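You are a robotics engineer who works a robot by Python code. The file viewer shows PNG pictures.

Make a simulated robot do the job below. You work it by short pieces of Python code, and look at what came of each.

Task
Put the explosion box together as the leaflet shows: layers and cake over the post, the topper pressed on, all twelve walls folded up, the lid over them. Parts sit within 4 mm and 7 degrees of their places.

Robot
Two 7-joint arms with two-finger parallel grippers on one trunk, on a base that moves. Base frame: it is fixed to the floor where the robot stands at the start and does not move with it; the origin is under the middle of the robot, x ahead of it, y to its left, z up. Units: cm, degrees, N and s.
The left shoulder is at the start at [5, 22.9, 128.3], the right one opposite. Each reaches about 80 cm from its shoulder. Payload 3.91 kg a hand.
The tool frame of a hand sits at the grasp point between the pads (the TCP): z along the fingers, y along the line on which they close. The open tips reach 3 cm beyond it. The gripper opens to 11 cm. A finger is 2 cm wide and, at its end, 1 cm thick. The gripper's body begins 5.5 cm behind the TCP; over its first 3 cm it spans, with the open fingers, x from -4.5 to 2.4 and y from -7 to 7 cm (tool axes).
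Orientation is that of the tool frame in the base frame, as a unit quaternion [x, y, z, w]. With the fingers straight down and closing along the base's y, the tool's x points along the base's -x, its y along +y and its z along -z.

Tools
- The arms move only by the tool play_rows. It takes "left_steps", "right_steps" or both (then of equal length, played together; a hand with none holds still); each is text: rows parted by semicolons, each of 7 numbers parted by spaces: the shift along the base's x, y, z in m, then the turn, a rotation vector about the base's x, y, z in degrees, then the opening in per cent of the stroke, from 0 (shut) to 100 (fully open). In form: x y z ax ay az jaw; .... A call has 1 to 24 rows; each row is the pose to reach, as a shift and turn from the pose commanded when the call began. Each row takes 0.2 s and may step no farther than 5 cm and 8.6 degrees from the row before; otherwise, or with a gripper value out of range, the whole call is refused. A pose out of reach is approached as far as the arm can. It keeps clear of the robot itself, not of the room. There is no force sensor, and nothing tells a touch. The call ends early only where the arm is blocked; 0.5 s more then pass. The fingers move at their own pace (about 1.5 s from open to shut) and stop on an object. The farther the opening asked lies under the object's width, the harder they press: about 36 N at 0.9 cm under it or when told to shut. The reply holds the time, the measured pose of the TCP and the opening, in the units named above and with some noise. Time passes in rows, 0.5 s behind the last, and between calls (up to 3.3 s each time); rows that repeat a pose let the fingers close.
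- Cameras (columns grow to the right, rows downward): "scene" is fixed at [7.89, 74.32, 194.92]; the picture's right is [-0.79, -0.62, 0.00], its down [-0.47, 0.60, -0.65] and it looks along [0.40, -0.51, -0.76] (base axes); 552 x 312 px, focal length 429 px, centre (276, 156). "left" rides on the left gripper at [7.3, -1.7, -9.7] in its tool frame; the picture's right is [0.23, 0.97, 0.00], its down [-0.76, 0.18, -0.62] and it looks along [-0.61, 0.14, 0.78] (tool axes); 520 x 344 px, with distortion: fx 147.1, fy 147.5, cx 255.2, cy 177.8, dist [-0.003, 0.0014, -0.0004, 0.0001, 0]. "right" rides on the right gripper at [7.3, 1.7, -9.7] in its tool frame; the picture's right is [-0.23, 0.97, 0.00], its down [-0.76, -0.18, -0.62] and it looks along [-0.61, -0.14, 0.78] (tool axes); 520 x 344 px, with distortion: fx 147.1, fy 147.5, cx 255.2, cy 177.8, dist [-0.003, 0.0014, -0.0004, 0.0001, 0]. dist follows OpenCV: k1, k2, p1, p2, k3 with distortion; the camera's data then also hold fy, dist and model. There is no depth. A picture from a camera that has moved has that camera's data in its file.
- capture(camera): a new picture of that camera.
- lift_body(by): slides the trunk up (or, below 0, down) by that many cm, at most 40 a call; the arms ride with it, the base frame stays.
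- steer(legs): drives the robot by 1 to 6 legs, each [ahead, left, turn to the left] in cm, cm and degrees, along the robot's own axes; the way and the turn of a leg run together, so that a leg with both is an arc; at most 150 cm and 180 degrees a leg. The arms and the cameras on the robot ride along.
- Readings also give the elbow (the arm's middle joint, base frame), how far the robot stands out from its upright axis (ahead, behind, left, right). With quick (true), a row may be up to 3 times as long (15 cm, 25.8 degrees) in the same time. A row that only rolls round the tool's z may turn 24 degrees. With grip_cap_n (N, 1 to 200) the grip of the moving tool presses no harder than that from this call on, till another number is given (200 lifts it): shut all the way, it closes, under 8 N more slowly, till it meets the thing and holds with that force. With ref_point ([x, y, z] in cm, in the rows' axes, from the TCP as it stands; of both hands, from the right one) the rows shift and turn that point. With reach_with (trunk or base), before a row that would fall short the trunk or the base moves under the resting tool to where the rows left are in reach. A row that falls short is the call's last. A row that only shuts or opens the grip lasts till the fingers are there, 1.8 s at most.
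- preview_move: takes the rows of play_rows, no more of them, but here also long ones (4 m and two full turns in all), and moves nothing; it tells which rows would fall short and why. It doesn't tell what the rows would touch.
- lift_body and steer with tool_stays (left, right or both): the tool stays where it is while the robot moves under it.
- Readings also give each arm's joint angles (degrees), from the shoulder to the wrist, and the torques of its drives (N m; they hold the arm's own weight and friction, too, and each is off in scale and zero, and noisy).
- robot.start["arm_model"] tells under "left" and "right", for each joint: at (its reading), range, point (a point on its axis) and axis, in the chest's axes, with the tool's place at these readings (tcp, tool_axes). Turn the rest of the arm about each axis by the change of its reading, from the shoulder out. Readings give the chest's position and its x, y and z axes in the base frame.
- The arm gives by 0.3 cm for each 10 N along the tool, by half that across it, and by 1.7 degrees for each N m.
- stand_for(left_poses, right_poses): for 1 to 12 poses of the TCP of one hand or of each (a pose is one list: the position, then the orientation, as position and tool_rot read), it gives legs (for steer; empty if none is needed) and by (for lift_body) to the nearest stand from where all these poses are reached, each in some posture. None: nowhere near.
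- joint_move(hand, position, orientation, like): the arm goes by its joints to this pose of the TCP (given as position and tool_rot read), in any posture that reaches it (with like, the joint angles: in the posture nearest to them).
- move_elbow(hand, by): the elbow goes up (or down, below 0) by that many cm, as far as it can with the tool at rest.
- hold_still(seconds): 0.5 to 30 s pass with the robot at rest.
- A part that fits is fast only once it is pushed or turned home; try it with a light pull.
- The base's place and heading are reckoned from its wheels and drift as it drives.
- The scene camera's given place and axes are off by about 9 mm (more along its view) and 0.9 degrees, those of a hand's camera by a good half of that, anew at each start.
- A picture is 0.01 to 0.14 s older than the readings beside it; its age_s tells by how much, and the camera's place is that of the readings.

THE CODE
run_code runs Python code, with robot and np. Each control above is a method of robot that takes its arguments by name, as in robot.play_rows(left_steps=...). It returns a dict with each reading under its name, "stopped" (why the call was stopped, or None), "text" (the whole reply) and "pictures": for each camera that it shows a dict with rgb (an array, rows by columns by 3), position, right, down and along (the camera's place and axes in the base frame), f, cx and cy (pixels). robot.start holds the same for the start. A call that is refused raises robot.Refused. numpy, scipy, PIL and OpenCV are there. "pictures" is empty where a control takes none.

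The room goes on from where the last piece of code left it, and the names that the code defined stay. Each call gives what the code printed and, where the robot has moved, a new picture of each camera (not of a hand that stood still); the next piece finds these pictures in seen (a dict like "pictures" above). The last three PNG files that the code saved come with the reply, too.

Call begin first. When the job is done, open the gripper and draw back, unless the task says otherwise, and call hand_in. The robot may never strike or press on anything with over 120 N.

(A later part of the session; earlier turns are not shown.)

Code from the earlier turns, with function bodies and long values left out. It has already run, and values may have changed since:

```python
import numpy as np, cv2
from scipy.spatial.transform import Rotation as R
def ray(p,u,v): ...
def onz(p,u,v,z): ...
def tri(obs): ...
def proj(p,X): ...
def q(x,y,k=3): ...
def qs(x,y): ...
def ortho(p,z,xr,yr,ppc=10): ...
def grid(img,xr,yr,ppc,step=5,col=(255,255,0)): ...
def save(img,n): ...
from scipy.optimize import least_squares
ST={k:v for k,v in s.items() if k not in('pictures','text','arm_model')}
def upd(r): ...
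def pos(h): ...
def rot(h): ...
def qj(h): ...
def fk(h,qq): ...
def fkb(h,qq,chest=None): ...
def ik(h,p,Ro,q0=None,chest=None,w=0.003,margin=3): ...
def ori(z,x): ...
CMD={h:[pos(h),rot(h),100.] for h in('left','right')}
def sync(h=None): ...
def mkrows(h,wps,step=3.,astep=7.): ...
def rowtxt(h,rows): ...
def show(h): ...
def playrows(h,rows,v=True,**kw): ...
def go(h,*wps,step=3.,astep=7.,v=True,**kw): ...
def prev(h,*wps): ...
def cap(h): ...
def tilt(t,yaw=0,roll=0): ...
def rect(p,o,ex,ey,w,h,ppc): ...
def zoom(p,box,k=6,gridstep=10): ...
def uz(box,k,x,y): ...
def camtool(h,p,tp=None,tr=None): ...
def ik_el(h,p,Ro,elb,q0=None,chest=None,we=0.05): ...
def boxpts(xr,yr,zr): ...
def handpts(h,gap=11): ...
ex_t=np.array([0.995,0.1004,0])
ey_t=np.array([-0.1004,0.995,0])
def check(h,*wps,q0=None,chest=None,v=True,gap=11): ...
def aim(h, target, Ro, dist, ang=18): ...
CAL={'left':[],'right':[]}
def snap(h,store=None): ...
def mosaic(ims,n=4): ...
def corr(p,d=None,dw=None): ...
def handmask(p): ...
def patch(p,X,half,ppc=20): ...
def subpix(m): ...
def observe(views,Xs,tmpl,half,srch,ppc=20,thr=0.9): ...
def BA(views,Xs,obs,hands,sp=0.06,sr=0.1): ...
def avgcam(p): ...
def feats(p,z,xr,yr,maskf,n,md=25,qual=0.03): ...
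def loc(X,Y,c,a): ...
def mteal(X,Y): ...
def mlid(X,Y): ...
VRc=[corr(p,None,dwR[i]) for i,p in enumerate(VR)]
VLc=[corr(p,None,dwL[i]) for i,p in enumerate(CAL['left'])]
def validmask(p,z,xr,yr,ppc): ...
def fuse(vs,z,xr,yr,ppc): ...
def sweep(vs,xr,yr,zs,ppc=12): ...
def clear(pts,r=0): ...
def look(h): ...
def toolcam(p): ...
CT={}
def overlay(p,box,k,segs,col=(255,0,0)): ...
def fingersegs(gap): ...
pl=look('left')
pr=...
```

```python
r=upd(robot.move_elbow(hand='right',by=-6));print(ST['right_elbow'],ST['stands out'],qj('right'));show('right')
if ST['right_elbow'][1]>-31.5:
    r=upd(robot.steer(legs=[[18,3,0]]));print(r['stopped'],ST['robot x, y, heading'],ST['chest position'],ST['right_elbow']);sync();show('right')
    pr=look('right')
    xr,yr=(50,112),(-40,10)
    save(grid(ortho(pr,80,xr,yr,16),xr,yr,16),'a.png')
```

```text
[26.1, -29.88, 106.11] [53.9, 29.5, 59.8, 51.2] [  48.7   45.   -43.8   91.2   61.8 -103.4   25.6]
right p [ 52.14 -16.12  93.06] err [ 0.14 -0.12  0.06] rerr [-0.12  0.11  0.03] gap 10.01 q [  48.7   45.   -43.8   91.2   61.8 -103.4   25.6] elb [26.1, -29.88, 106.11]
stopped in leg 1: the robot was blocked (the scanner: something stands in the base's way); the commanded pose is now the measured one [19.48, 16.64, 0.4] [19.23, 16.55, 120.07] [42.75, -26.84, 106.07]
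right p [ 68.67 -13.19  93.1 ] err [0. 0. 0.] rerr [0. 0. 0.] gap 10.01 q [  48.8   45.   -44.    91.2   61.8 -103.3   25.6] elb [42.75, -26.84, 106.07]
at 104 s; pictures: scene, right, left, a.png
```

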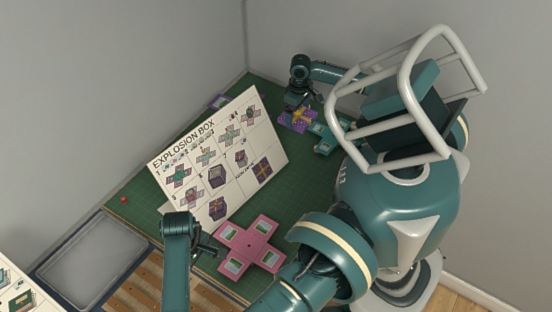

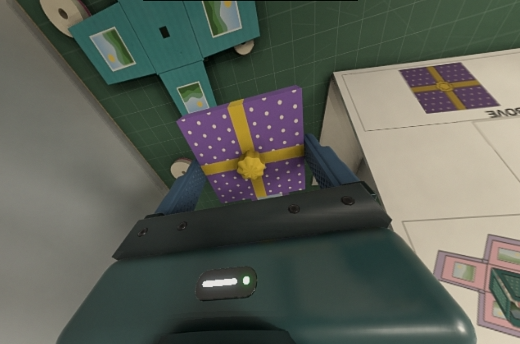

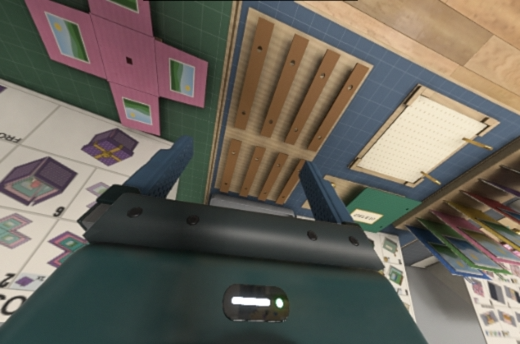

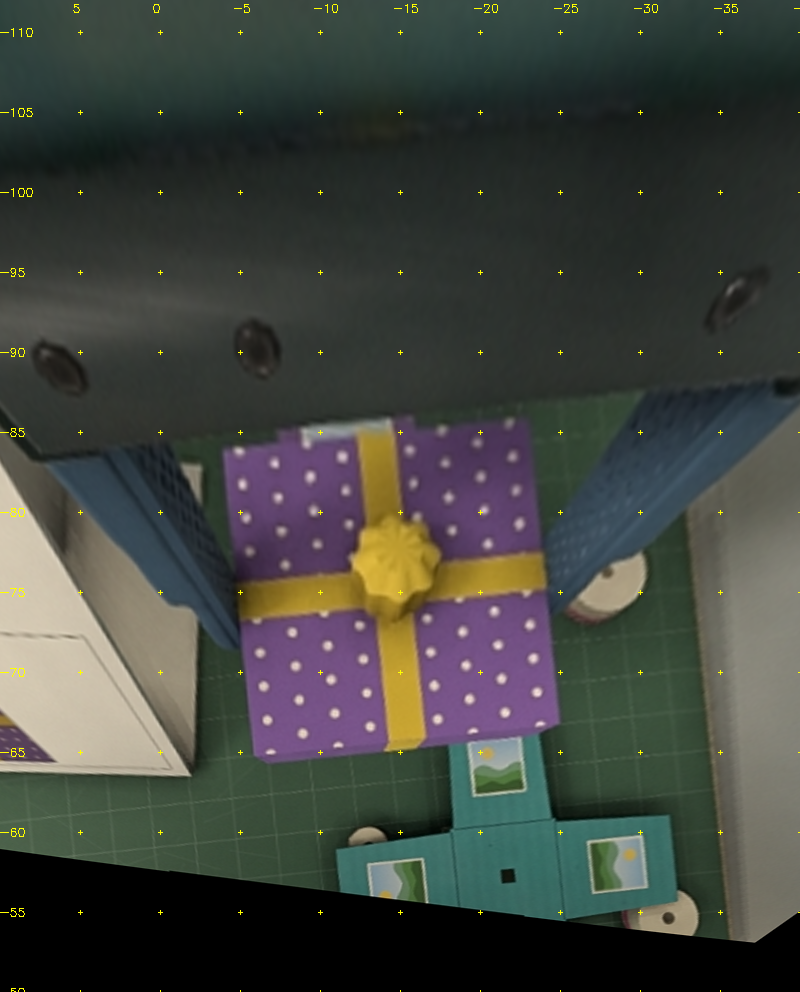

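```python
check('right',([74,-13.5,92],tilt(0,5.7)),([74,-13.5,83.7],None))
r=prev('right',([74,-13.5,92],tilt(0,5.7)),([74,-13.5,83.7],None))
if 'every row' in r['text']:
    go('right',([74,-13.5,92],tilt(0,5.7)))
    go('right',([74,-13.5,85.5],None),step=2)
    go('right',([74,-13.5,83.72],None),step=0.6)
    go('right',(None,None,100))
    go('right',([74,-13.5,92],None))
    pr=look('right')
    xr,yr=(60,112),(-40,10)
    save(grid(ortho(pr,80.2,xr,yr,16),xr,yr,16),'a.png')
```

```text
check right hand(leaf,rwall,bwall,table) [ 2.87 14.36 26.31  0.7 ] arm [ 4.84  5.78 25.82 17.2 ] ikerr 0.0 q [ 50.  35. -49.  67.  55. -90.  15.] elb [ 45. -23. 104.]
every row is in reach
right p [ 74.   -13.36  91.94] err [ 0.    0.14 -0.06] rerr [-0.01  0.23  0.37] gap 10.01 q [  55.2   37.3  -46.6   74.3   58.1 -100.5   17.7] elb [46.09, -23.61, 106.74]
right p [ 73.89 -13.48  85.35] err [-0.11  0.02 -0.15] rerr [-0.01  0.23  0.26] gap 10.01 q [ 50.3  35.3 -48.   68.8  55.  -92.3  15.1] elb [45.39, -22.94, 104.35]
right p [ 73.84 -13.62  83.74] err [-0.16 -0.12  0.02] rerr [-0.12  0.11  0.26] gap 10.01 q [ 49.2  34.6 -48.3  67.2  54.3 -90.2  14.5] elb [45.65, -22.67, 104.06]
right p [ 73.99 -13.63  83.62] err [-0.01 -0.13 -0.1 ] rerr [-0.24  0.22 -0.2 ] gap 11.03 q [ 49.1  34.5 -48.2  67.1  54.2 -90.1  15. ] elb [45.33, -22.37, 103.87]
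right p [ 73.74 -13.65  91.78] err [-0.26 -0.15 -0.22] rerr [-0.12  0.11 -0.2 ] gap 11.03 q [  54.2   37.4  -45.2   75.1   57.2 -101.    18.1] elb [46.07, -23.76, 106.08]
at 109 s; pictures: scene, right, a.png
```

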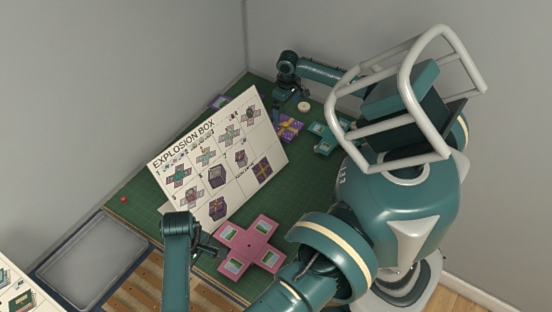

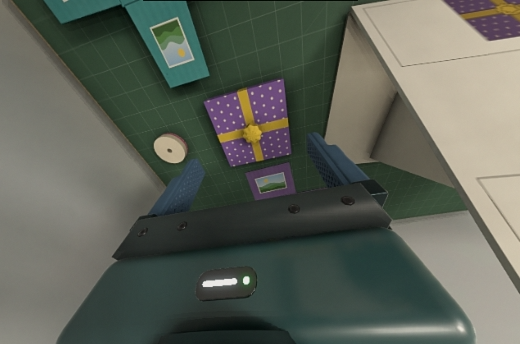

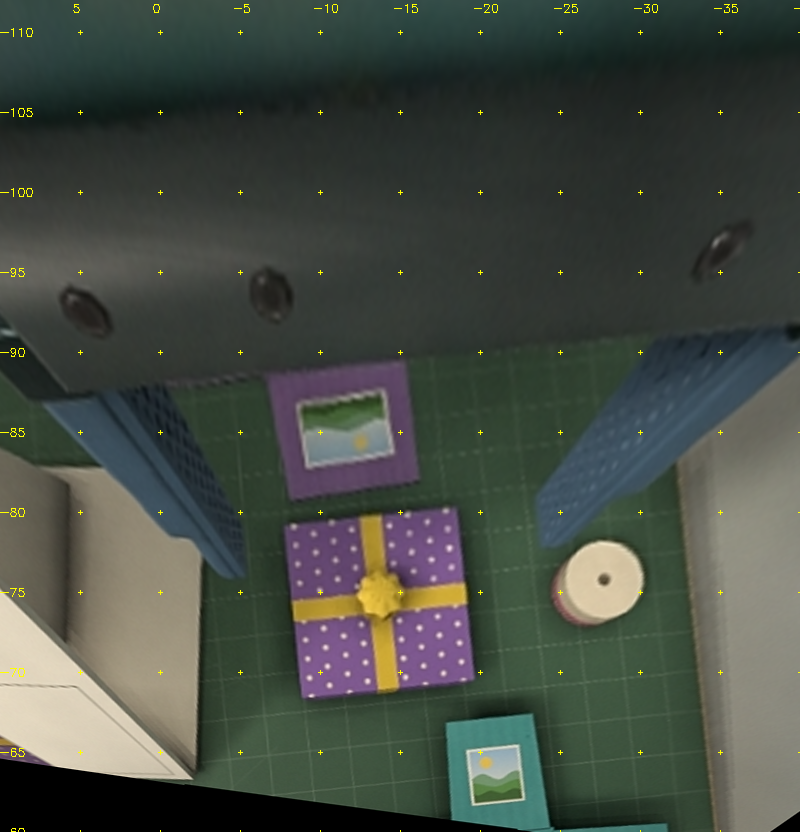

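```python
r=upd(robot.lift_body(by=-8,tool_stays='both'));print(r['stopped'],ST['chest position'],ST['right_elbow'],ST['stands out']);sync()
W=[([82,-15,93],tilt(25,8)),([88,-17,93],tilt(35,25)),([88,-12,91],tilt(35,8))]
check('right',*W);r=prev('right',*W)
VP=[]
if 'every row' in r['text']:
    for wp in W:
        go('right',wp);VP.append(look('right'))
    xr,yr=(78,110),(-26,6)
    save(mosaic([grid(ortho(p,80.2,xr,yr,16),xr,yr,16) for p in VP],3),'a.png')
    save(zoom(VP[-1],(180,60,340,200),7),'b.png')
```

```text
None [19.25, 16.6, 112.22] [47.35, -24.37, 101.81] [59.0, 29.5, 59.8, 48.4]
check right hand(leaf,rwall,bwall,table) [ 1.95  6.52 13.2   7.97] arm [ 5.02  6.34 22.53 13.49] ikerr 0.0 q [ 60.  31. -41.  65.  46. -70.  10.] elb [ 49. -21. 100.]
every row is in reach
right p [ 81.98 -14.71  92.99] err [-0.02  0.29 -0.01] rerr [-0.14  0.21 -0.04] gap 11.03 q [ 60.6  39.6 -42.6  75.6  54.2 -84.6  13. ] elb [46.75, -24.92, 101.42]
right p [ 87.92 -16.55  92.81] err [-0.08  0.45 -0.19] rerr [ 0.11 -0.14  0.08] gap 11.03 q [ 64.3  34.7 -39.1  54.9  63.  -70.6 -19.7] elb [48.58, -22.72, 102.14]
right p [ 87.97 -11.98  90.61] err [-0.03  0.02 -0.39] rerr [ 0.04 -0.12  0.31] gap 11.03 q [ 60.4  31.6 -42.9  65.   47.3 -69.2  10.7] elb [48.45, -21.26, 100.19]
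at 114 s; pictures: scene, right, a.png, b.png
```

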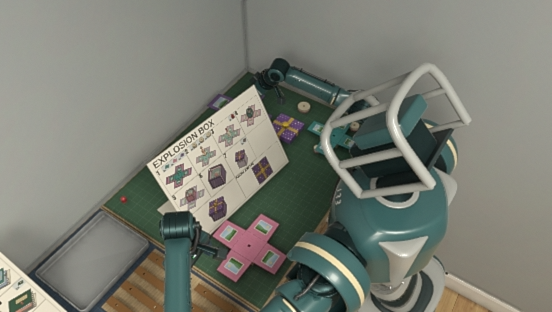

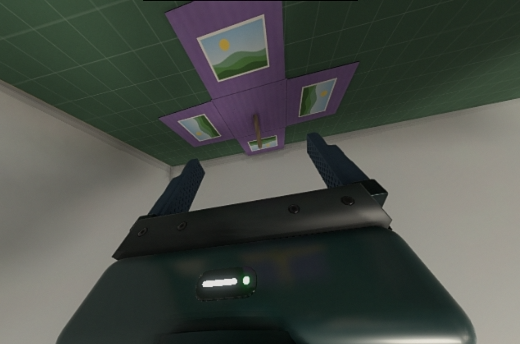

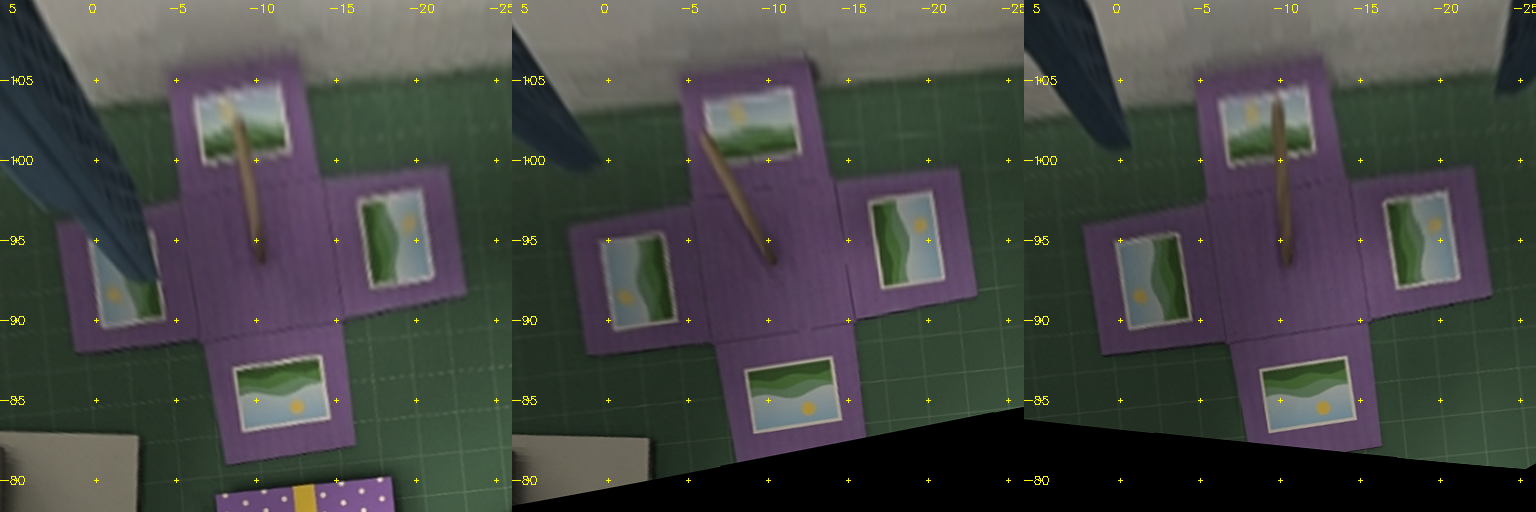

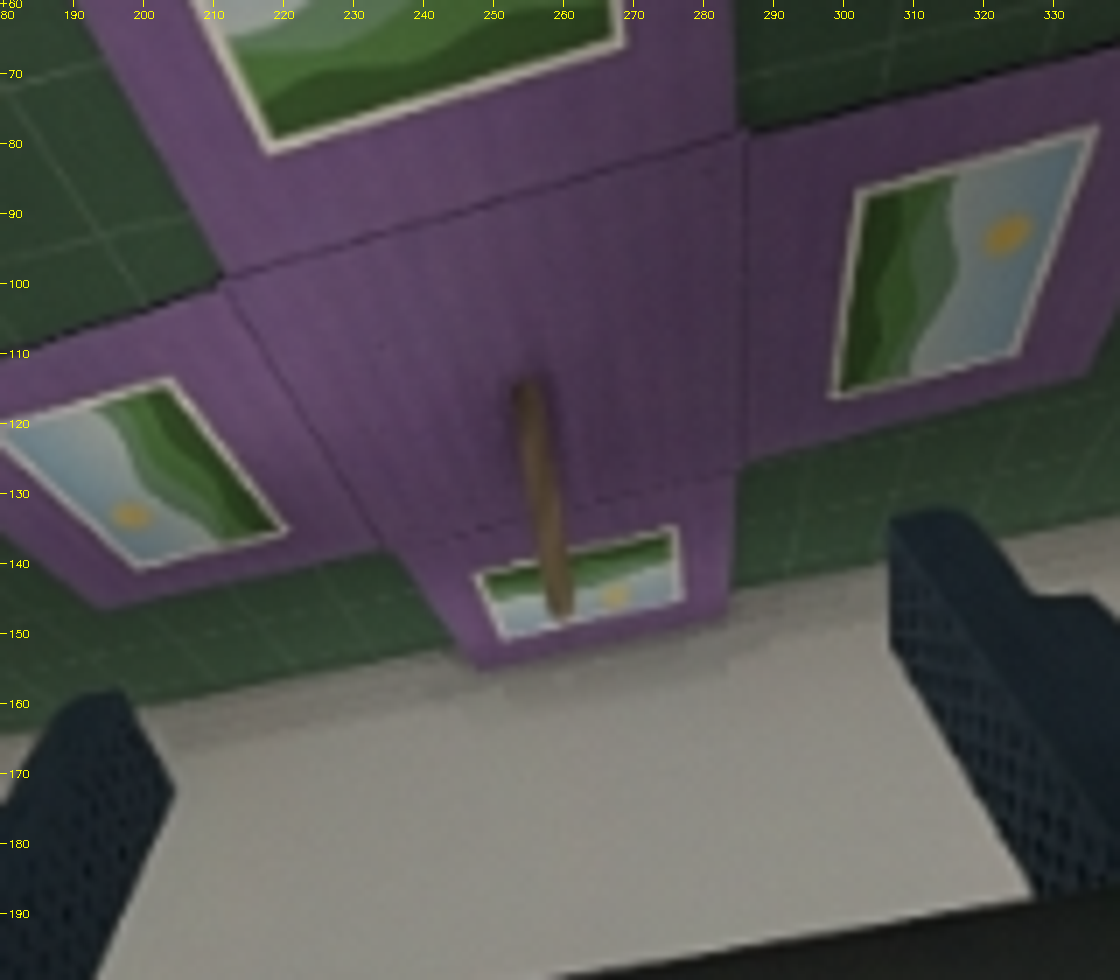

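```python
def meas(h):
    p=look(h);sg=-1 if h=='left' else 1
    tp=np.array(p['raw']['position'])-p['rot'].apply([7.3,1.7*sg,-9.7]);p['tp']=tp
    return p
def fine(h,P,Ro=None,tol=0.1,n=2,step=1.5,v=True):
    P=np.array(P,float)
    go(h,(P,Ro),step=step,v=False)
    for i in range(n+1):
        p=meas(h);e=p['tp']-P;er=np.degrees((p['rot']*CMD[h][1].inv()).as_rotvec())
        if (np.abs(e).max()<tol and np.abs(er).max()<0.45) or i==n: break
        Rt_=CMD[h][1]
        CMD[h][0]=P+0.8*e
        if np.abs(er).max()>=0.45: CMD[h][1]=R.from_rotvec(np.radians(er*0.7))*Rt_
        go(h,(P,Rt_),v=False)
    if v: print(h,'at',p['tp'],'err',e,'rerr',er,'gap',p['gap'],'elb',ST[h+'_elbow'])
    return p
Rg=tilt(35,8);zt=Rg.apply([0,0,1])
post=np.array([93.75,-10.4,84.0]);Pg=post-1.7*zt
check('right',(Pg-4*zt,Rg,40),(Pg,Rg));prev('right',(Pg-4*zt,Rg,40),(Pg,Rg))
p=fine('right',Pg-4*zt,Rg)
go('right',(None,None,40))
p=fine('right',Pg-1.5*zt,Rg)
save(overlay(p,(180,60,340,200),7,[[[93.75,-10.4,80.2],[93.75,-10.4,85.5]]]),'a.png')
```

```text
check right hand(leaf,rwall,bwall,table) [ 1.83 14.94  9.67  2.36] arm [ 3.55 12.37 17.73 14.23] ikerr 0.0 q [ 66.  19. -44.  38.  47. -57.   1.] elb [ 52. -15. 101.]
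every row is in reach
right at [ 90.59 -10.89  88.65] err [ 0.08 -0.03 -0.02] rerr [ 0.14 -0.12  0.34] gap 11.03 elb [50.76, -18.3, 100.52]
right p [ 90.62 -10.9   88.73] err [ 0.11 -0.04  0.06] rerr [ 0.14 -0.12  0.34] gap 4.4 q [ 63.1  25.6 -43.8  52.8  46.5 -64.1   6.3] elb [50.76, -18.3, 100.52]
right at [ 91.91 -10.72  86.62] err [-0.03 -0.06 -0.  ] rerr [ 0.14 -0.12  0.34] gap 4.4 elb [51.66, -16.42, 100.83]
at 122 s; pictures: scene, right, a.png
```

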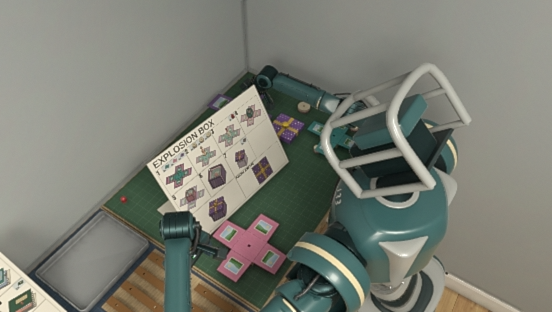

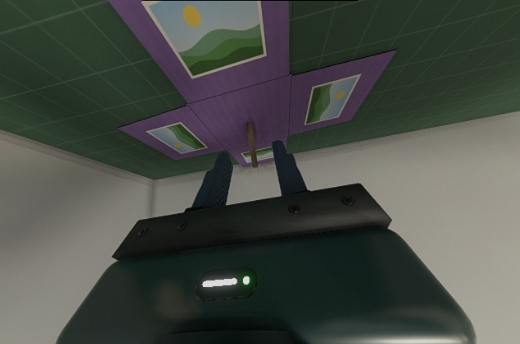

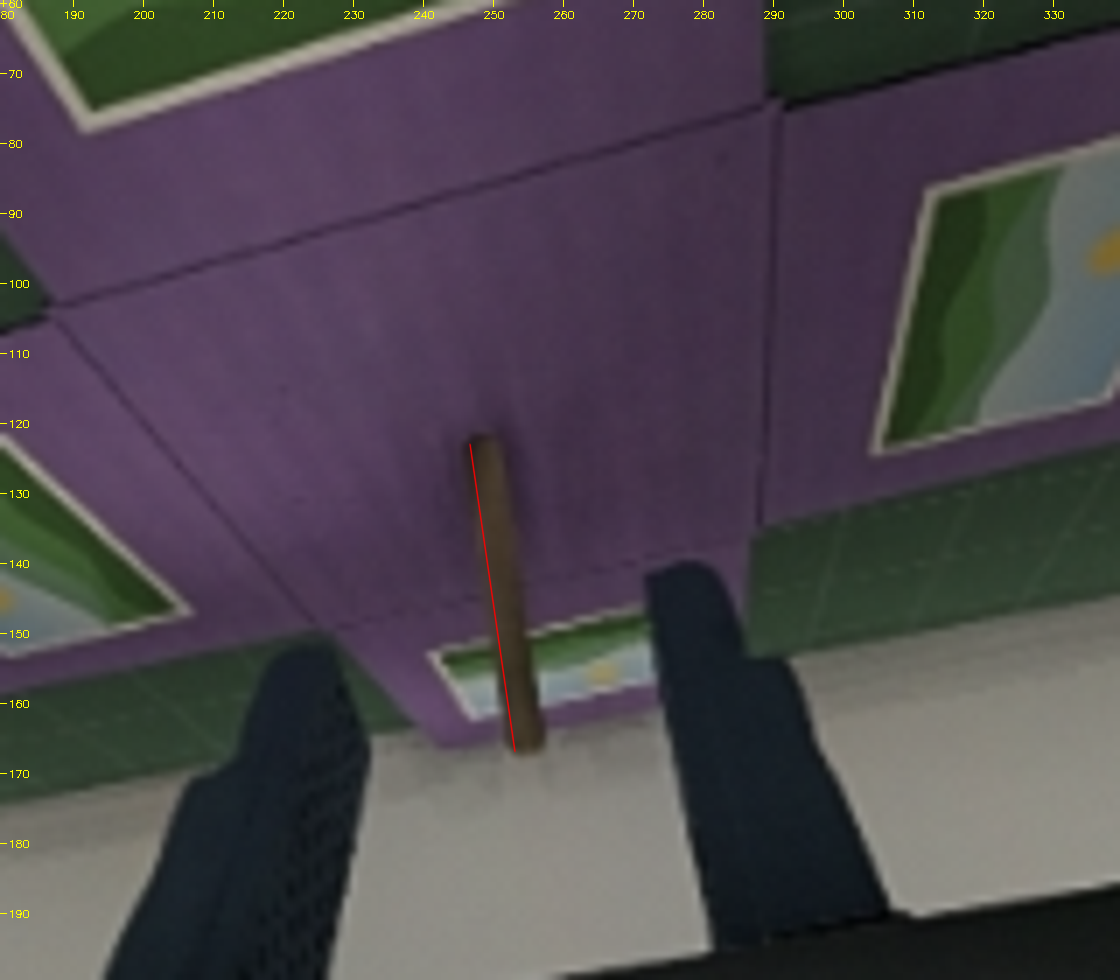

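```python
Pg=np.array([93.75,-10.25,84.0])-1.7*zt
p=fine('right',Pg,Rg)
go('right',(None,None,0),grip_cap_n=15)
p0=meas('right');t0=ST['right_joint torques']
go('right',(Pg+[-0.1,0,1.2],None),step=0.3)
p1=meas('right');print(t0,ST['right_joint torques'])
save(mosaic([p0['rgb'],p1['rgb']],2),'a.png')
```

```text
right at [ 92.72 -10.44  85.3 ] err [-0.07 -0.05 -0.09] rerr [ 0.15 -0.22  0.34] gap 4.4 elb [52.07, -15.04, 101.32]
right p [ 92.77 -10.38  85.18] err [-0.01  0.01 -0.21] rerr [-0.2   0.11  0.23] gap 0.47 q [ 65.3  19.3 -43.9  38.2  46.5 -57.2   0.4] elb [52.15, -14.93, 101.44]
right p [ 92.69 -10.59  86.45] err [ 0.01 -0.2  -0.14] rerr [-0.2   0.11  0.23] gap 0.52 q [ 66.   19.7 -43.7  39.3  46.5 -58.6   0.7] elb [52.34, -15.15, 101.8]
[16.12, 1.55, 2.71, 4.51, 0.05, 0.71, -0.01] [16.82, 1.07, 2.86, 4.6, 0.02, 0.63, 0.0]
at 127 s; pictures: scene, right, a.png
```

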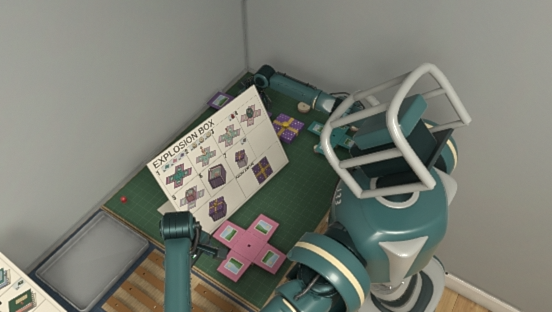

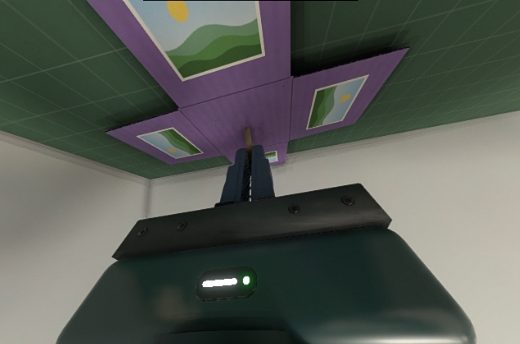

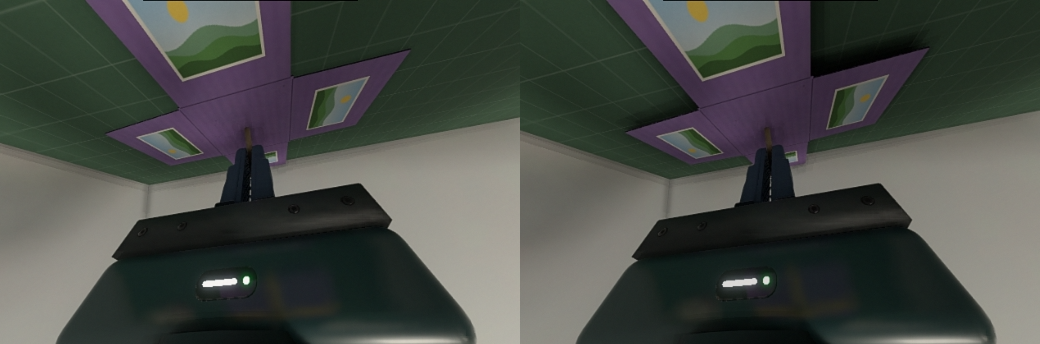

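```python
off=np.array([-0.965,-0.136,85.25])
W=[(np.array([92.5,-11.5,6.5])+off,Rg),(np.array([88,-17.5,6.5])+off,Rg),(np.array([80,-18,6.5])+off,Rg)]
check('right',*W);r=prev('right',*W)
go('right',*W,step=1.5)
p=meas('right')
```

```text
check right hand(leaf,rwall,bwall,table) [ 2.31  8.55 10.48  6.14] arm [ 4.03  2.53 18.44 13.03] ikerr 0.0 q [ 47.  50. -36.  89.  54. -73.  15.] elb [ 41. -29. 100.]
every row is in reach
right p [ 78.93 -18.    91.55] err [-0.1   0.14 -0.2 ] rerr [-0.13  0.12  0.38] gap 0.52 q [ 48.4  50.9 -37.4  89.6  55.  -72.4  15.1] elb [40.87, -29.42, 99.69]
at 130 s; pictures: scene, right
```

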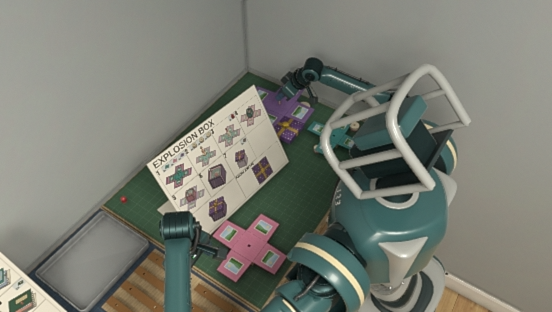

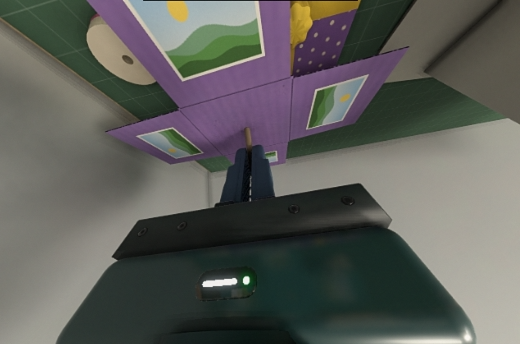

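```python
r=upd(robot.steer(legs=[[-21,0,0]]));print(r['stopped'],ST['robot x, y, heading'],ST['chest position'],ST['right_elbow']);sync();show('right');show('left')
Rg2=tilt(35,5.5)
W=[(np.array([53,-10,6.5])+off,Rg),(np.array([50,-2,6.5])+off,Rg2),(np.array([50,5,6.5])+off,Rg2)]
check('right',*W);r=prev('right',*W)
check('left',([42,24,96],tilt(-5,45)));r2=prev('left',([42,24,96],tilt(-5,45)))
```

```text
None [-1.48, 16.18, 1.0] [-1.4, 16.44, 112.1] [20.49, -29.48, 99.6]
right p [ 58.64 -17.86  91.66] err [0. 0. 0.] rerr [0. 0. 0.] gap 0.52 q [ 48.6  50.8 -37.5  89.4  55.  -72.4  15. ] elb [20.49, -29.48, 99.6]
left p [31.24 50.74 99.86] err [0. 0. 0.] rerr [0. 0. 0.] gap 11.0 q [  90.5   82.6  -76.   126.8  -81.2  101.6 -124.7] elb [8.87, 69.71, 112.43]
check right hand(leaf,rwall,bwall,table) [10.39 13.9  46.39  8.66] arm [22.69  4.   54.34 11.27] ikerr 0.0 q [ 49.  30. -51. 115.  32. -96.  52.] elb [ 26. -21.  95.]
every row is in reach
check left hand(leaf,rwall,bwall,table) [21.11 52.41 50.3  12.92] arm [29.13 57.43 52.62 25.11] ikerr 0.0 q [ 88.  28. -83. 100. -86.  94. -64.] elb [ 31.  53. 112.]
every row is in reach
at 132 s; pictures: scene, right, left
```

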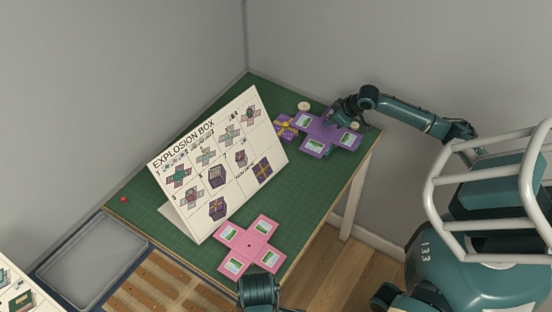

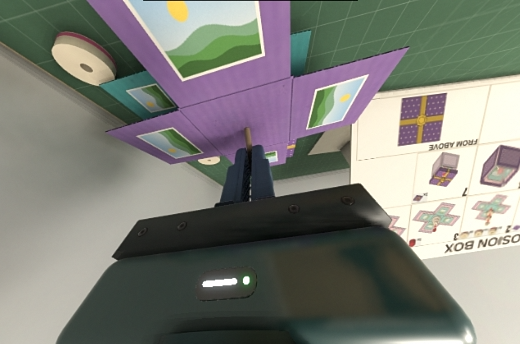

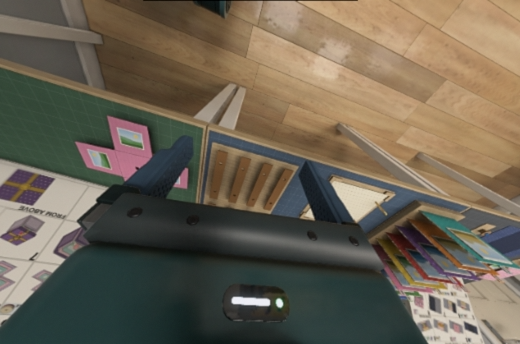

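```python
r=upd(robot.lift_body(by=8,tool_stays='both'));print(r['stopped'],ST['chest position'],ST['right_elbow']);sync()
go('right',*W,step=1.5)
go('left',([42,24,96],tilt(-5,45)))
pl=look('left');pr=look('right')
xr,yr=(35,70),(-15,45)
save(grid(ortho(pl,80,xr,yr,16),xr,yr,16),'a.png')
save(grid(ortho(pr,80,xr,yr,16),xr,yr,16),'b.png')
```

```text
None [-1.63, 16.49, 120.26] [19.31, -28.69, 105.08]
right p [49.02  4.89 92.  ] err [-0.01  0.03  0.25] rerr [0.09 0.17 0.3 ] gap 0.52 q [ 38.4  29.5 -51.1 110.6  22.9 -86.8  49.7] elb [21.94, -20.3, 99.23]
left p [41.92 24.22 96.16] err [-0.08  0.22  0.16] rerr [-0.21  0.13  0.22] gap 11.0 q [ 78.4  28.7 -85.2  99.2 -95.5  88.7 -65.5] elb [30.61, 52.76, 114.89]
at 141 s; pictures: scene, right, left, a.png, b.png
```

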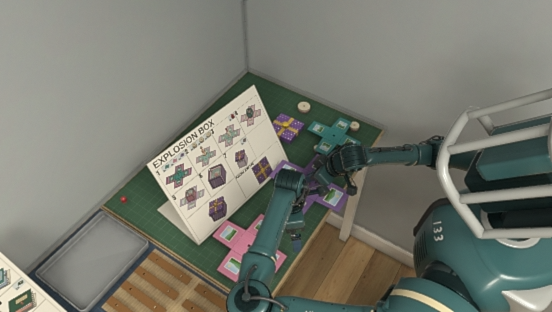

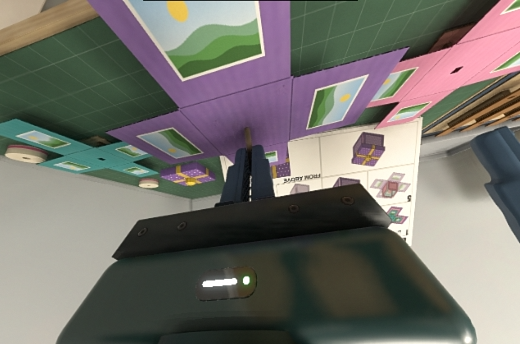

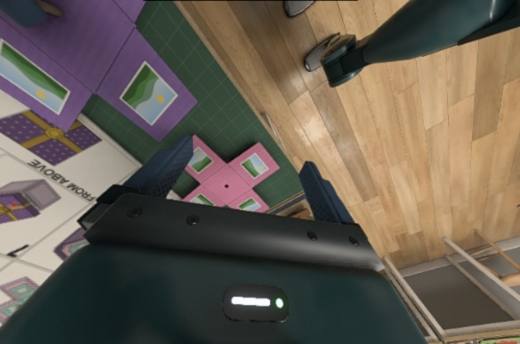

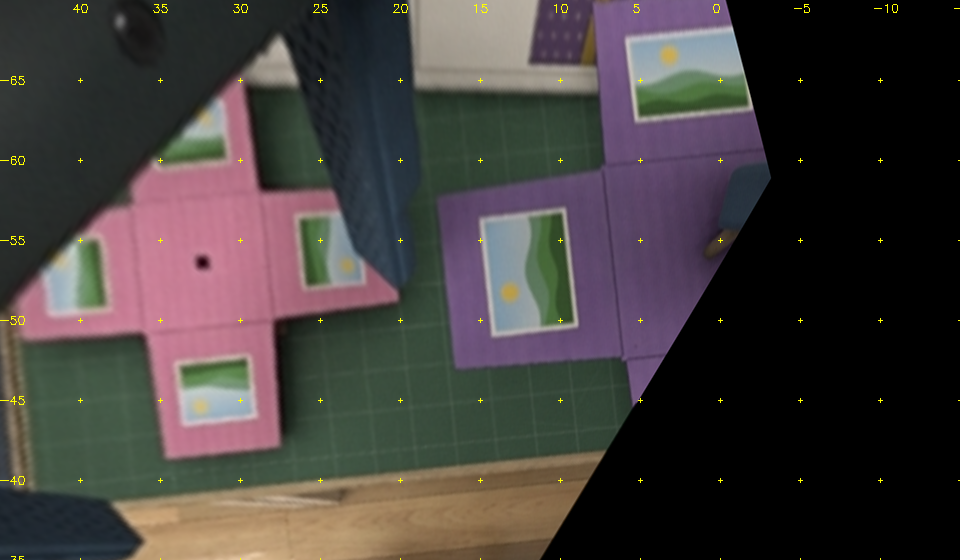

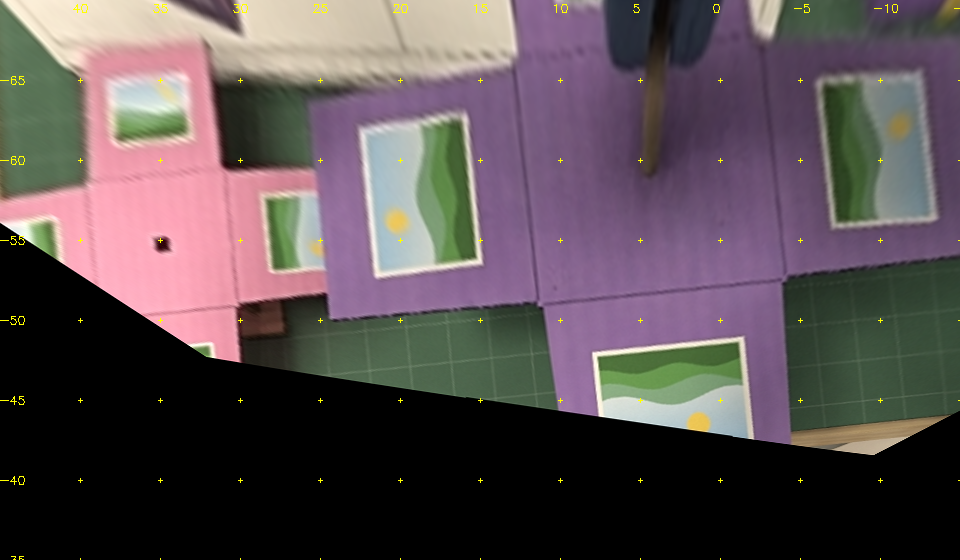

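```python
go('left',([42,30,98],tilt(-5,45)))
go('right',(np.array([50.3,5,1.2])+off,Rg2),step=1.5)
p=fine('right',np.array([50.3,5,0.45])+off,Rg2,step=0.4)
go('right',(np.array([50.3,5,0.03])+off,Rg2),step=0.15)
go('right',(None,None,35))
zt=Rg2.apply([0,0,1])
go('right',(CMD['right'][0]-5*zt,None),step=1.5)
go('right',([48,3,94],tilt(10,5.5),100))
p=meas('right')
xr,yr=(35,66),(-10,21)
save(grid(ortho(p,80.2,xr,yr,30),xr,yr,30),'a.png')
```

```text
left p [41.97 30.2  97.99] err [-0.03  0.2  -0.01] rerr [-0.11  0.17 -0.04] gap 11.0 q [ 79.8  38.6 -83.2 103.7 -92.9  90.5 -71.1] elb [28.23, 57.23, 115.94]
right p [49.38  5.01 86.64] err [0.05 0.15 0.19] rerr [0.09 0.17 0.3 ] gap 0.52 q [ 34.   28.8 -53.3 104.2  18.1 -78.   49.7] elb [20.34, -19.87, 97.96]
right at [49.27  4.81 85.78] err [-0.07 -0.05  0.08] rerr [0.2  0.17 0.33] gap 0.52 elb [19.95, -19.85, 97.72]
right p [49.38  4.93 85.44] err [0.05 0.07 0.16] rerr [0.09 0.17 0.3 ] gap 0.52 q [ 33.   28.5 -53.8 102.8  17.1 -76.3  49.9] elb [20.01, -19.54, 97.3]
right p [49.38  4.94 85.44] err [0.05 0.08 0.16] rerr [0.09 0.17 0.3 ] gap 3.88 q [ 33.   28.5 -53.8 102.8  17.1 -76.3  49.9] elb [20.01, -19.54, 97.3]
right p [46.28  4.55 89.43] err [-0.2  -0.04  0.05] rerr [0.09 0.17 0.3 ] gap 3.88 q [ 32.7  31.3 -51.9 113.8  18.7 -84.8  51.5] elb [19.65, -20.9, 97.91]
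right p [47.79  3.02 94.15] err [-0.21  0.02  0.15] rerr [ 0.33 -0.21  0.05] gap 10.99 q [  48.    25.8  -46.5   99.8   46.3 -106.1   44. ] elb [26.01, -18.49, 101.93]
at 150 s; pictures: scene, right, left, a.png
```

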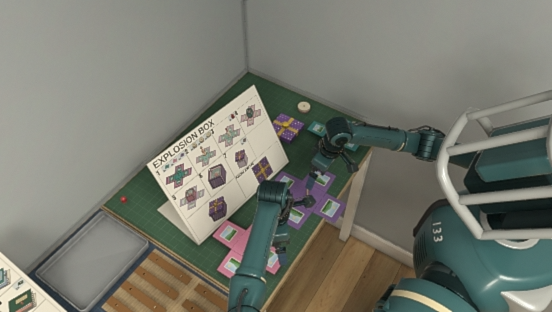

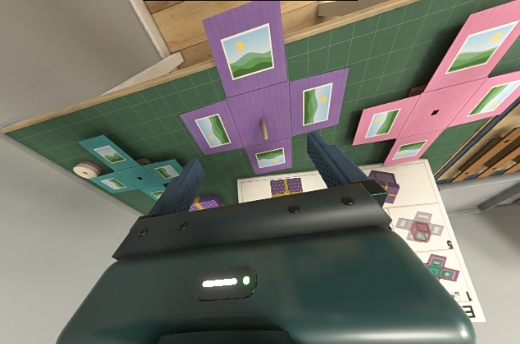

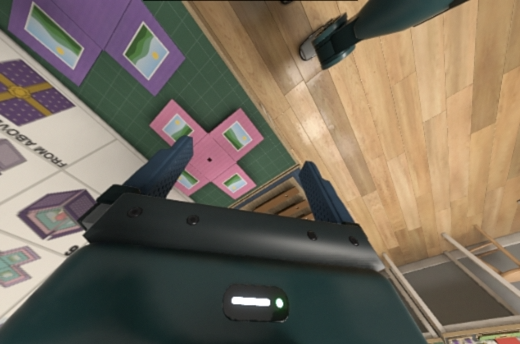

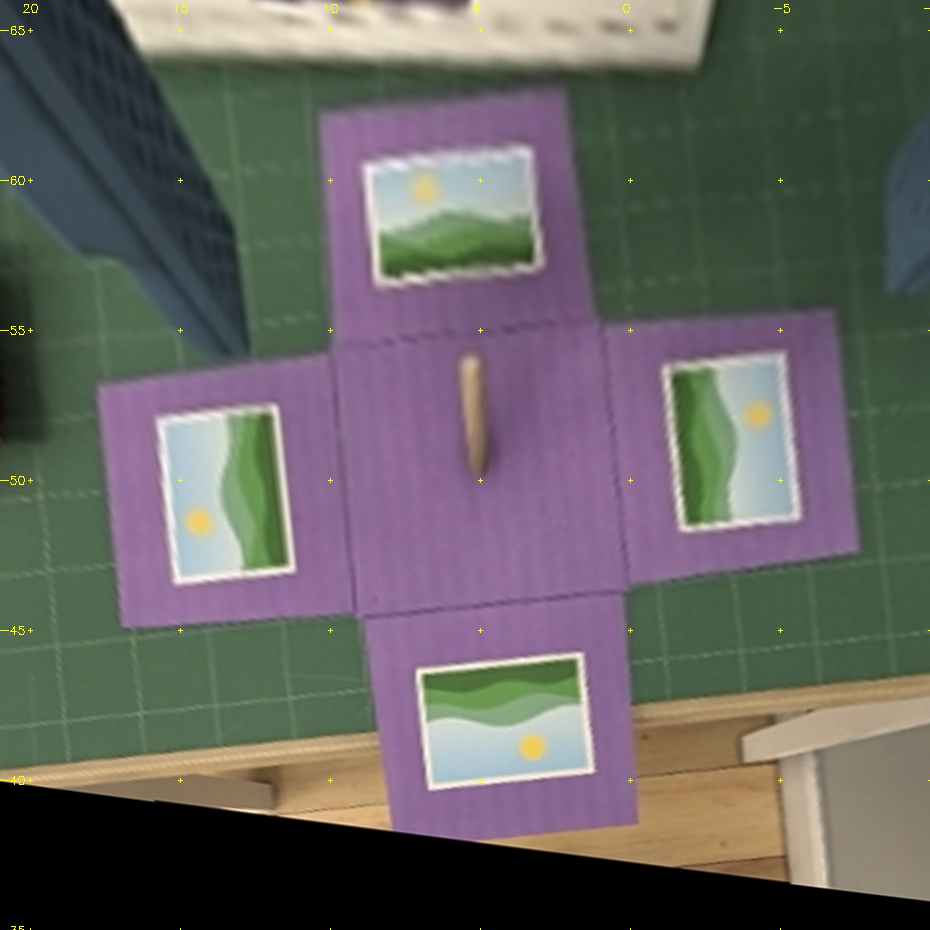

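```python
go('right',([42,-4,97],tilt(0,5.5)),v=False)
r=upd(robot.steer(legs=[[10,0,0]]));print(r['stopped'],ST['robot x, y, heading'],ST['chest position'],ST['right_elbow']);sync()
from scipy.ndimage import map_coordinates
LAY={'teal':dict(a=2.95,h=6.62,w0=2.83,w1=2.5),'pink':dict(a=3.72,h=7.2,w0=3.6,w1=3.27),'purple':dict(a=4.5,h=7.8,w0=4.38,w1=4.05)}
def wallpts(name,k,ang=0):
    # corners of wall k (0 far,1 left,2 near,3 right) in the layer's frame, top face
    L_=LAY[name];c,s_=np.cos(np.radians(ang)),np.sin(np.radians(ang))
    P=np.array([[L_['a'],-L_['w0'],0],[L_['a']+L_['h']*c,-L_['w1'],L_['h']*s_],[L_['a']+L_['h']*c,L_['w1'],L_['h']*s_],[L_['a'],L_['w0'],0]])
    return R.from_euler('z',90*k,degrees=True).apply(P)
def place(P,pose):
    pose=list(pose)+[0,0]
    return (R.from_euler('xy',pose[4:6],degrees=True)*R.from_euler('z',pose[3],degrees=True)).apply(P)+np.array(pose[:3])
def layersegs(name,pose,angs=(0,0,0,0)): return [place(wallpts(name,k,angs[k]),pose) for k in range(4)]
def fingermask(p):
    tc=toolcam(p);m=handmask(p).copy();g=p['gap']+0.15
    for sg in(-1,1):
        for pts in(boxpts((-1.05,1.05),(sg*g/2,sg*(g/2+1.05)),(3.05,-1)),boxpts((-1.15,1.15),(sg*g/2,sg*(g/2+1.7)),(0.7,-5.5))):
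            cv2.fillConvexPoly(m,cv2.convexHull(np.round(proj(tc,pts)).astype(np.int32)),1)
    m=cv2.dilate(m,np.ones((7,7),np.uint8));m[:4]=1;m[-3:]=1;m[:,:3]=1;m[:,-3:]=1
    return m
def edgefind(p,A,B,n,rng,mask,minstr=6):
    # sub-pixel edge points along the 3D segment A-B; returns t, uv, normal
    ts=(np.arange(n)+.5)/n*0.84+0.08;uv=proj(p,A+ts[:,None]*(B-A));d=proj(p,A+(ts[:,None]+.01)*(B-A))-uv
    d/=np.linalg.norm(d,axis=1)[:,None];nr=np.stack([-d[:,1],d[:,0]],1);out=[]
    img=p['rgb'].astype(float);ss=np.arange(-rng-1,rng+1.01,0.25)
    for t,u,nn,dd in zip(ts,uv,nr,d):
        if not(4<u[0]<515 and 4<u[1]<339) or mask[int(u[1]),int(u[0])]: continue
        prof=0
        for o in(-1,0,1):
            xy=u+ss[:,None]*nn+o*dd
            prof=prof+np.stack([map_coordinates(img[...,c],[xy[:,1],xy[:,0]],order=1,mode='nearest') for c in range(3)],1)/3
        g=np.linalg.norm(prof[6:]-prof[:-6],axis=1);sc=ss[3:-3];i=g.argmax()
        if g[i]<minstr*1.5 or i<1 or i>len(g)-2: continue
        w=np.clip(g-0.6*g[i],0,None);w[np.abs(np.arange(len(g))-i)>6]=0
        out.append((t,*(u+nn*(w@sc)/w.sum()),*nn))
    return np.array(out).reshape(-1,5)
def fitmodel(views,segf,x0,free,rngs=(5,2.5,1.5),n=10,v=True):
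    x=np.array(x0,float);free=list(free);masks=[fingermask(p) if 'hand' in p else np.zeros((344,520),np.uint8) for p in views]
    for rng in rngs:
        E=[];sg=segf(x)
        for vi,p in enumerate(views):
            for si,(A,B) in enumerate(sg):
                if min((A-p['position'])@p['along'],(B-p['position'])@p['along'])<1: continue
                e=edgefind(p,A,B,n,rng,masks[vi])
                if len(e): E.append((vi,si,e))
        def f(y):
            xx=x.copy();xx[free]=y;sg=segf(xx);res=[]
            for vi,si,e in E:
                A,B=sg[si];res.append(((proj(views[vi],A+e[:,:1]*(B-A))-e[:,1:3])*e[:,3:5]).sum(1))
            return np.r_[np.concatenate(res),0.01*(y-np.array(x0,float)[free])]
        r=least_squares(f,x[free],loss='cauchy',f_scale=max(0.3,rng/5));x[free]=r.x
    if v: print('fit',x,'n',len(r.fun),'med',round(float(np.median(np.abs(r.fun))),2))
    return x
def outline(name,walls=(0,1,2,3)):
    def segf(x):
        o=[]
        for k in walls:
            P=place(wallpts(name,k),x);o+=[(P[0],P[1]),(P[1],P[2]),(P[2],P[3])]
        return o
    return segf
VQ=[]
for Ro in (tilt(0,5.5),tilt(0,-84)):
    fine('right',aim('right',[50.35,5,80.2],Ro,22,10),Ro,n=0,step=3);VQ.append(meas('right'))
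    fitmodel(VQ[-1:],outline('purple'),[50.35,5.05,80.2,5.7,0,0],[0,1,2,3])
PU=fitmodel(VQ,outline('purple'),[50.35,5.05,80.2,5.7,0,0],[0,1,2,3])
save(overlay(VQ[-1],(120,0,400,200),4,layersegs('purple',PU)),'a.png')
for vs,nm,x0 in((VLc,'pink',[52.43,31.24,82.03,5.7,0,0]),(VRc[:5],'teal',[57.75,-20.9,82.07,5.6,0,0])): fitmodel(vs,outline(nm),x0,[0,1,2,3])
```

```text
None [8.36, 16.27, 0.4] [8.5, 16.44, 120.1] [33.75, -26.17, 108.09]
right at [53.92  5.83 92.11] err [0.13 0.01 0.05] rerr [ 0.12 -0.11 -0.23] gap 10.99 elb [38.45, -19.85, 106.9]
fit [50.38  5.1  80.24  5.89  0.    0.  ] n 105 med 0.09
right at [51.17  1.45 92.3 ] err [-0.04 -0.12  0.24] rerr [-0.09  0.08  0.16] gap 10.99 elb [34.91, -23.06, 104.62]
fit [50.38  4.98 80.3   5.91  0.    0.  ] n 102 med 0.12
fit [50.37  5.08 80.29  5.87  0.    0.  ] n 204 med 0.2
fit [52.41 31.23 82.05  5.91  0.    0.  ] n 1398 med 0.19
fit [ 57.74 -20.87  82.07   5.77   0.     0.  ] n 582 med 0.11
at 157 s; pictures: scene, right, left, a.png
```

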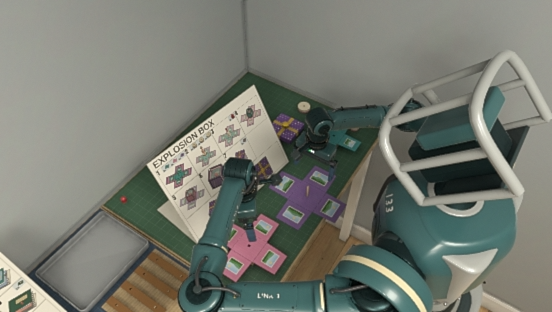

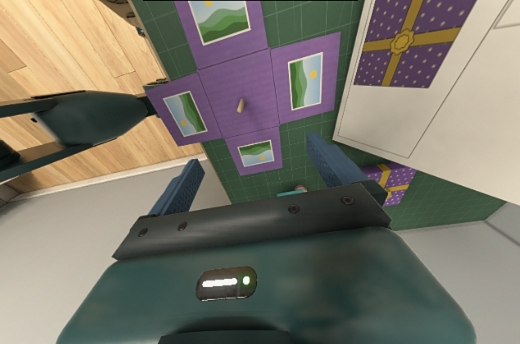

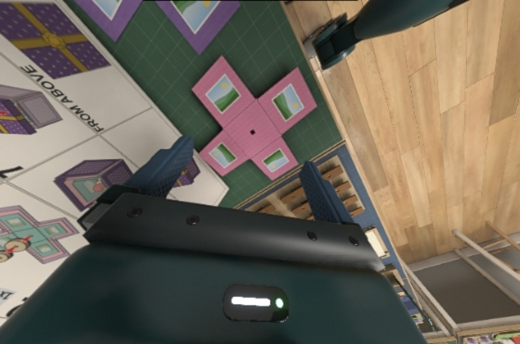

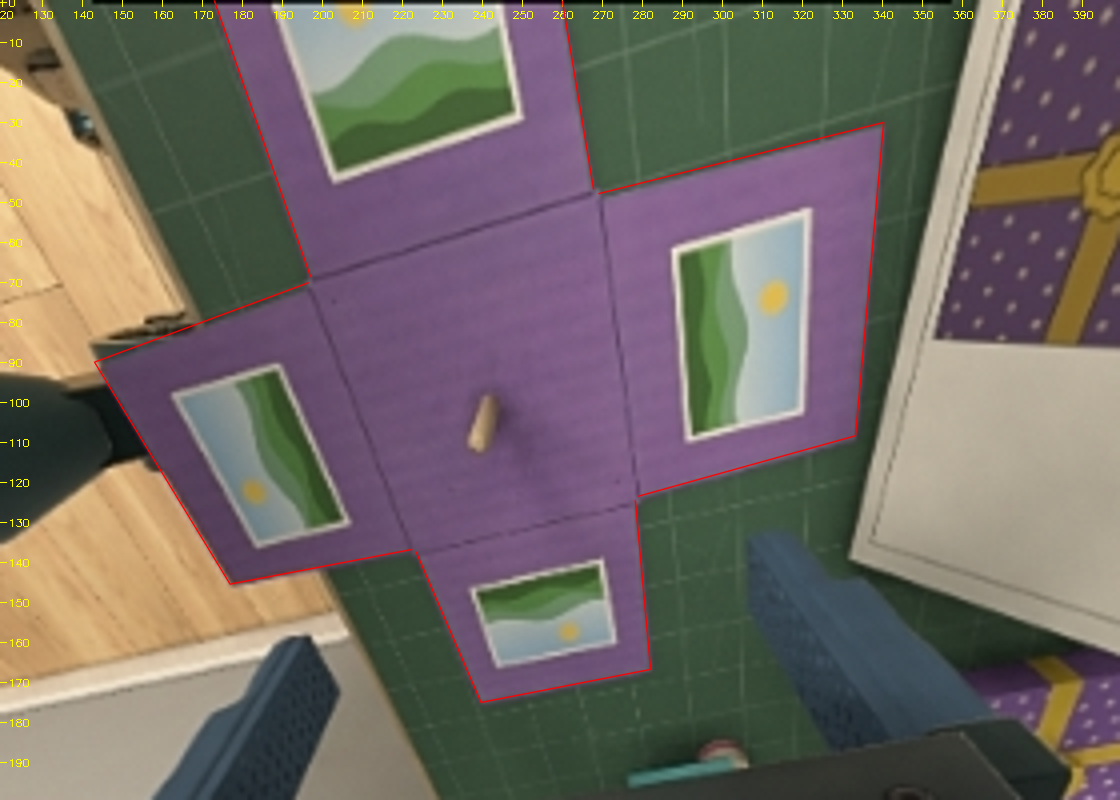

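```python
go('right',([46,-11,97],tilt(0,5.5)))
Rp=tilt(0,95.9)
fine('left',[51.9,35.4,92],Rp,n=0,step=3);p=meas('left')
PK=fitmodel([p],outline('pink'),[52.41,31.23,82.05,5.9,0,0],[0,1,2,3])
Gp=place(np.array([0,5.3,0]),PK);Rp=tilt(0,90+PK[3]);print(Gp)
go('left',(None,None,82))
p=fine('left',[Gp[0],Gp[1],86.3],Rp)
PK=fitmodel([p],outline('pink'),PK,[0,1,2,3])
save(overlay(p,(100,0,420,220),4,layersegs('pink',PK)),'a.png')
```

```text
right p [ 46.22 -10.83  97.1 ] err [0.22 0.17 0.1 ] rerr [ 0.01 -0.11  0.12] gap 10.99 q [ 53.8  64.2 -55.9 122.3  77.6 -98.4  47.4] elb [26.72, -33.39, 111.88]
left at [51.89 35.54 91.95] err [-0.01  0.14 -0.05] rerr [-0.09  0.08  0.01] gap 11.0 elb [35.26, 60.49, 113.42]
fit [52.27 31.15 82.08  5.98  0.    0.  ] n 104 med 0.09
[51.71 36.42 82.08]
left p [51.78 35.41 92.1 ] err [-0.12  0.01  0.1 ] rerr [-0.01  0.16 -0.06] gap 8.99 q [  72.9   45.9  -85.   106.5 -103.4   86.4  -24.1] elb [35.44, 60.55, 113.52]
left at [51.71 36.28 86.27] err [-0.   -0.14 -0.03] rerr [-0.09  0.08 -0.14] gap 8.99 elb [34.59, 60.46, 111.14]
fit [52.34 31.14 82.05  5.96  0.    0.  ] n 92 med 0.13
at 166 s; pictures: scene, right, left, a.png
```

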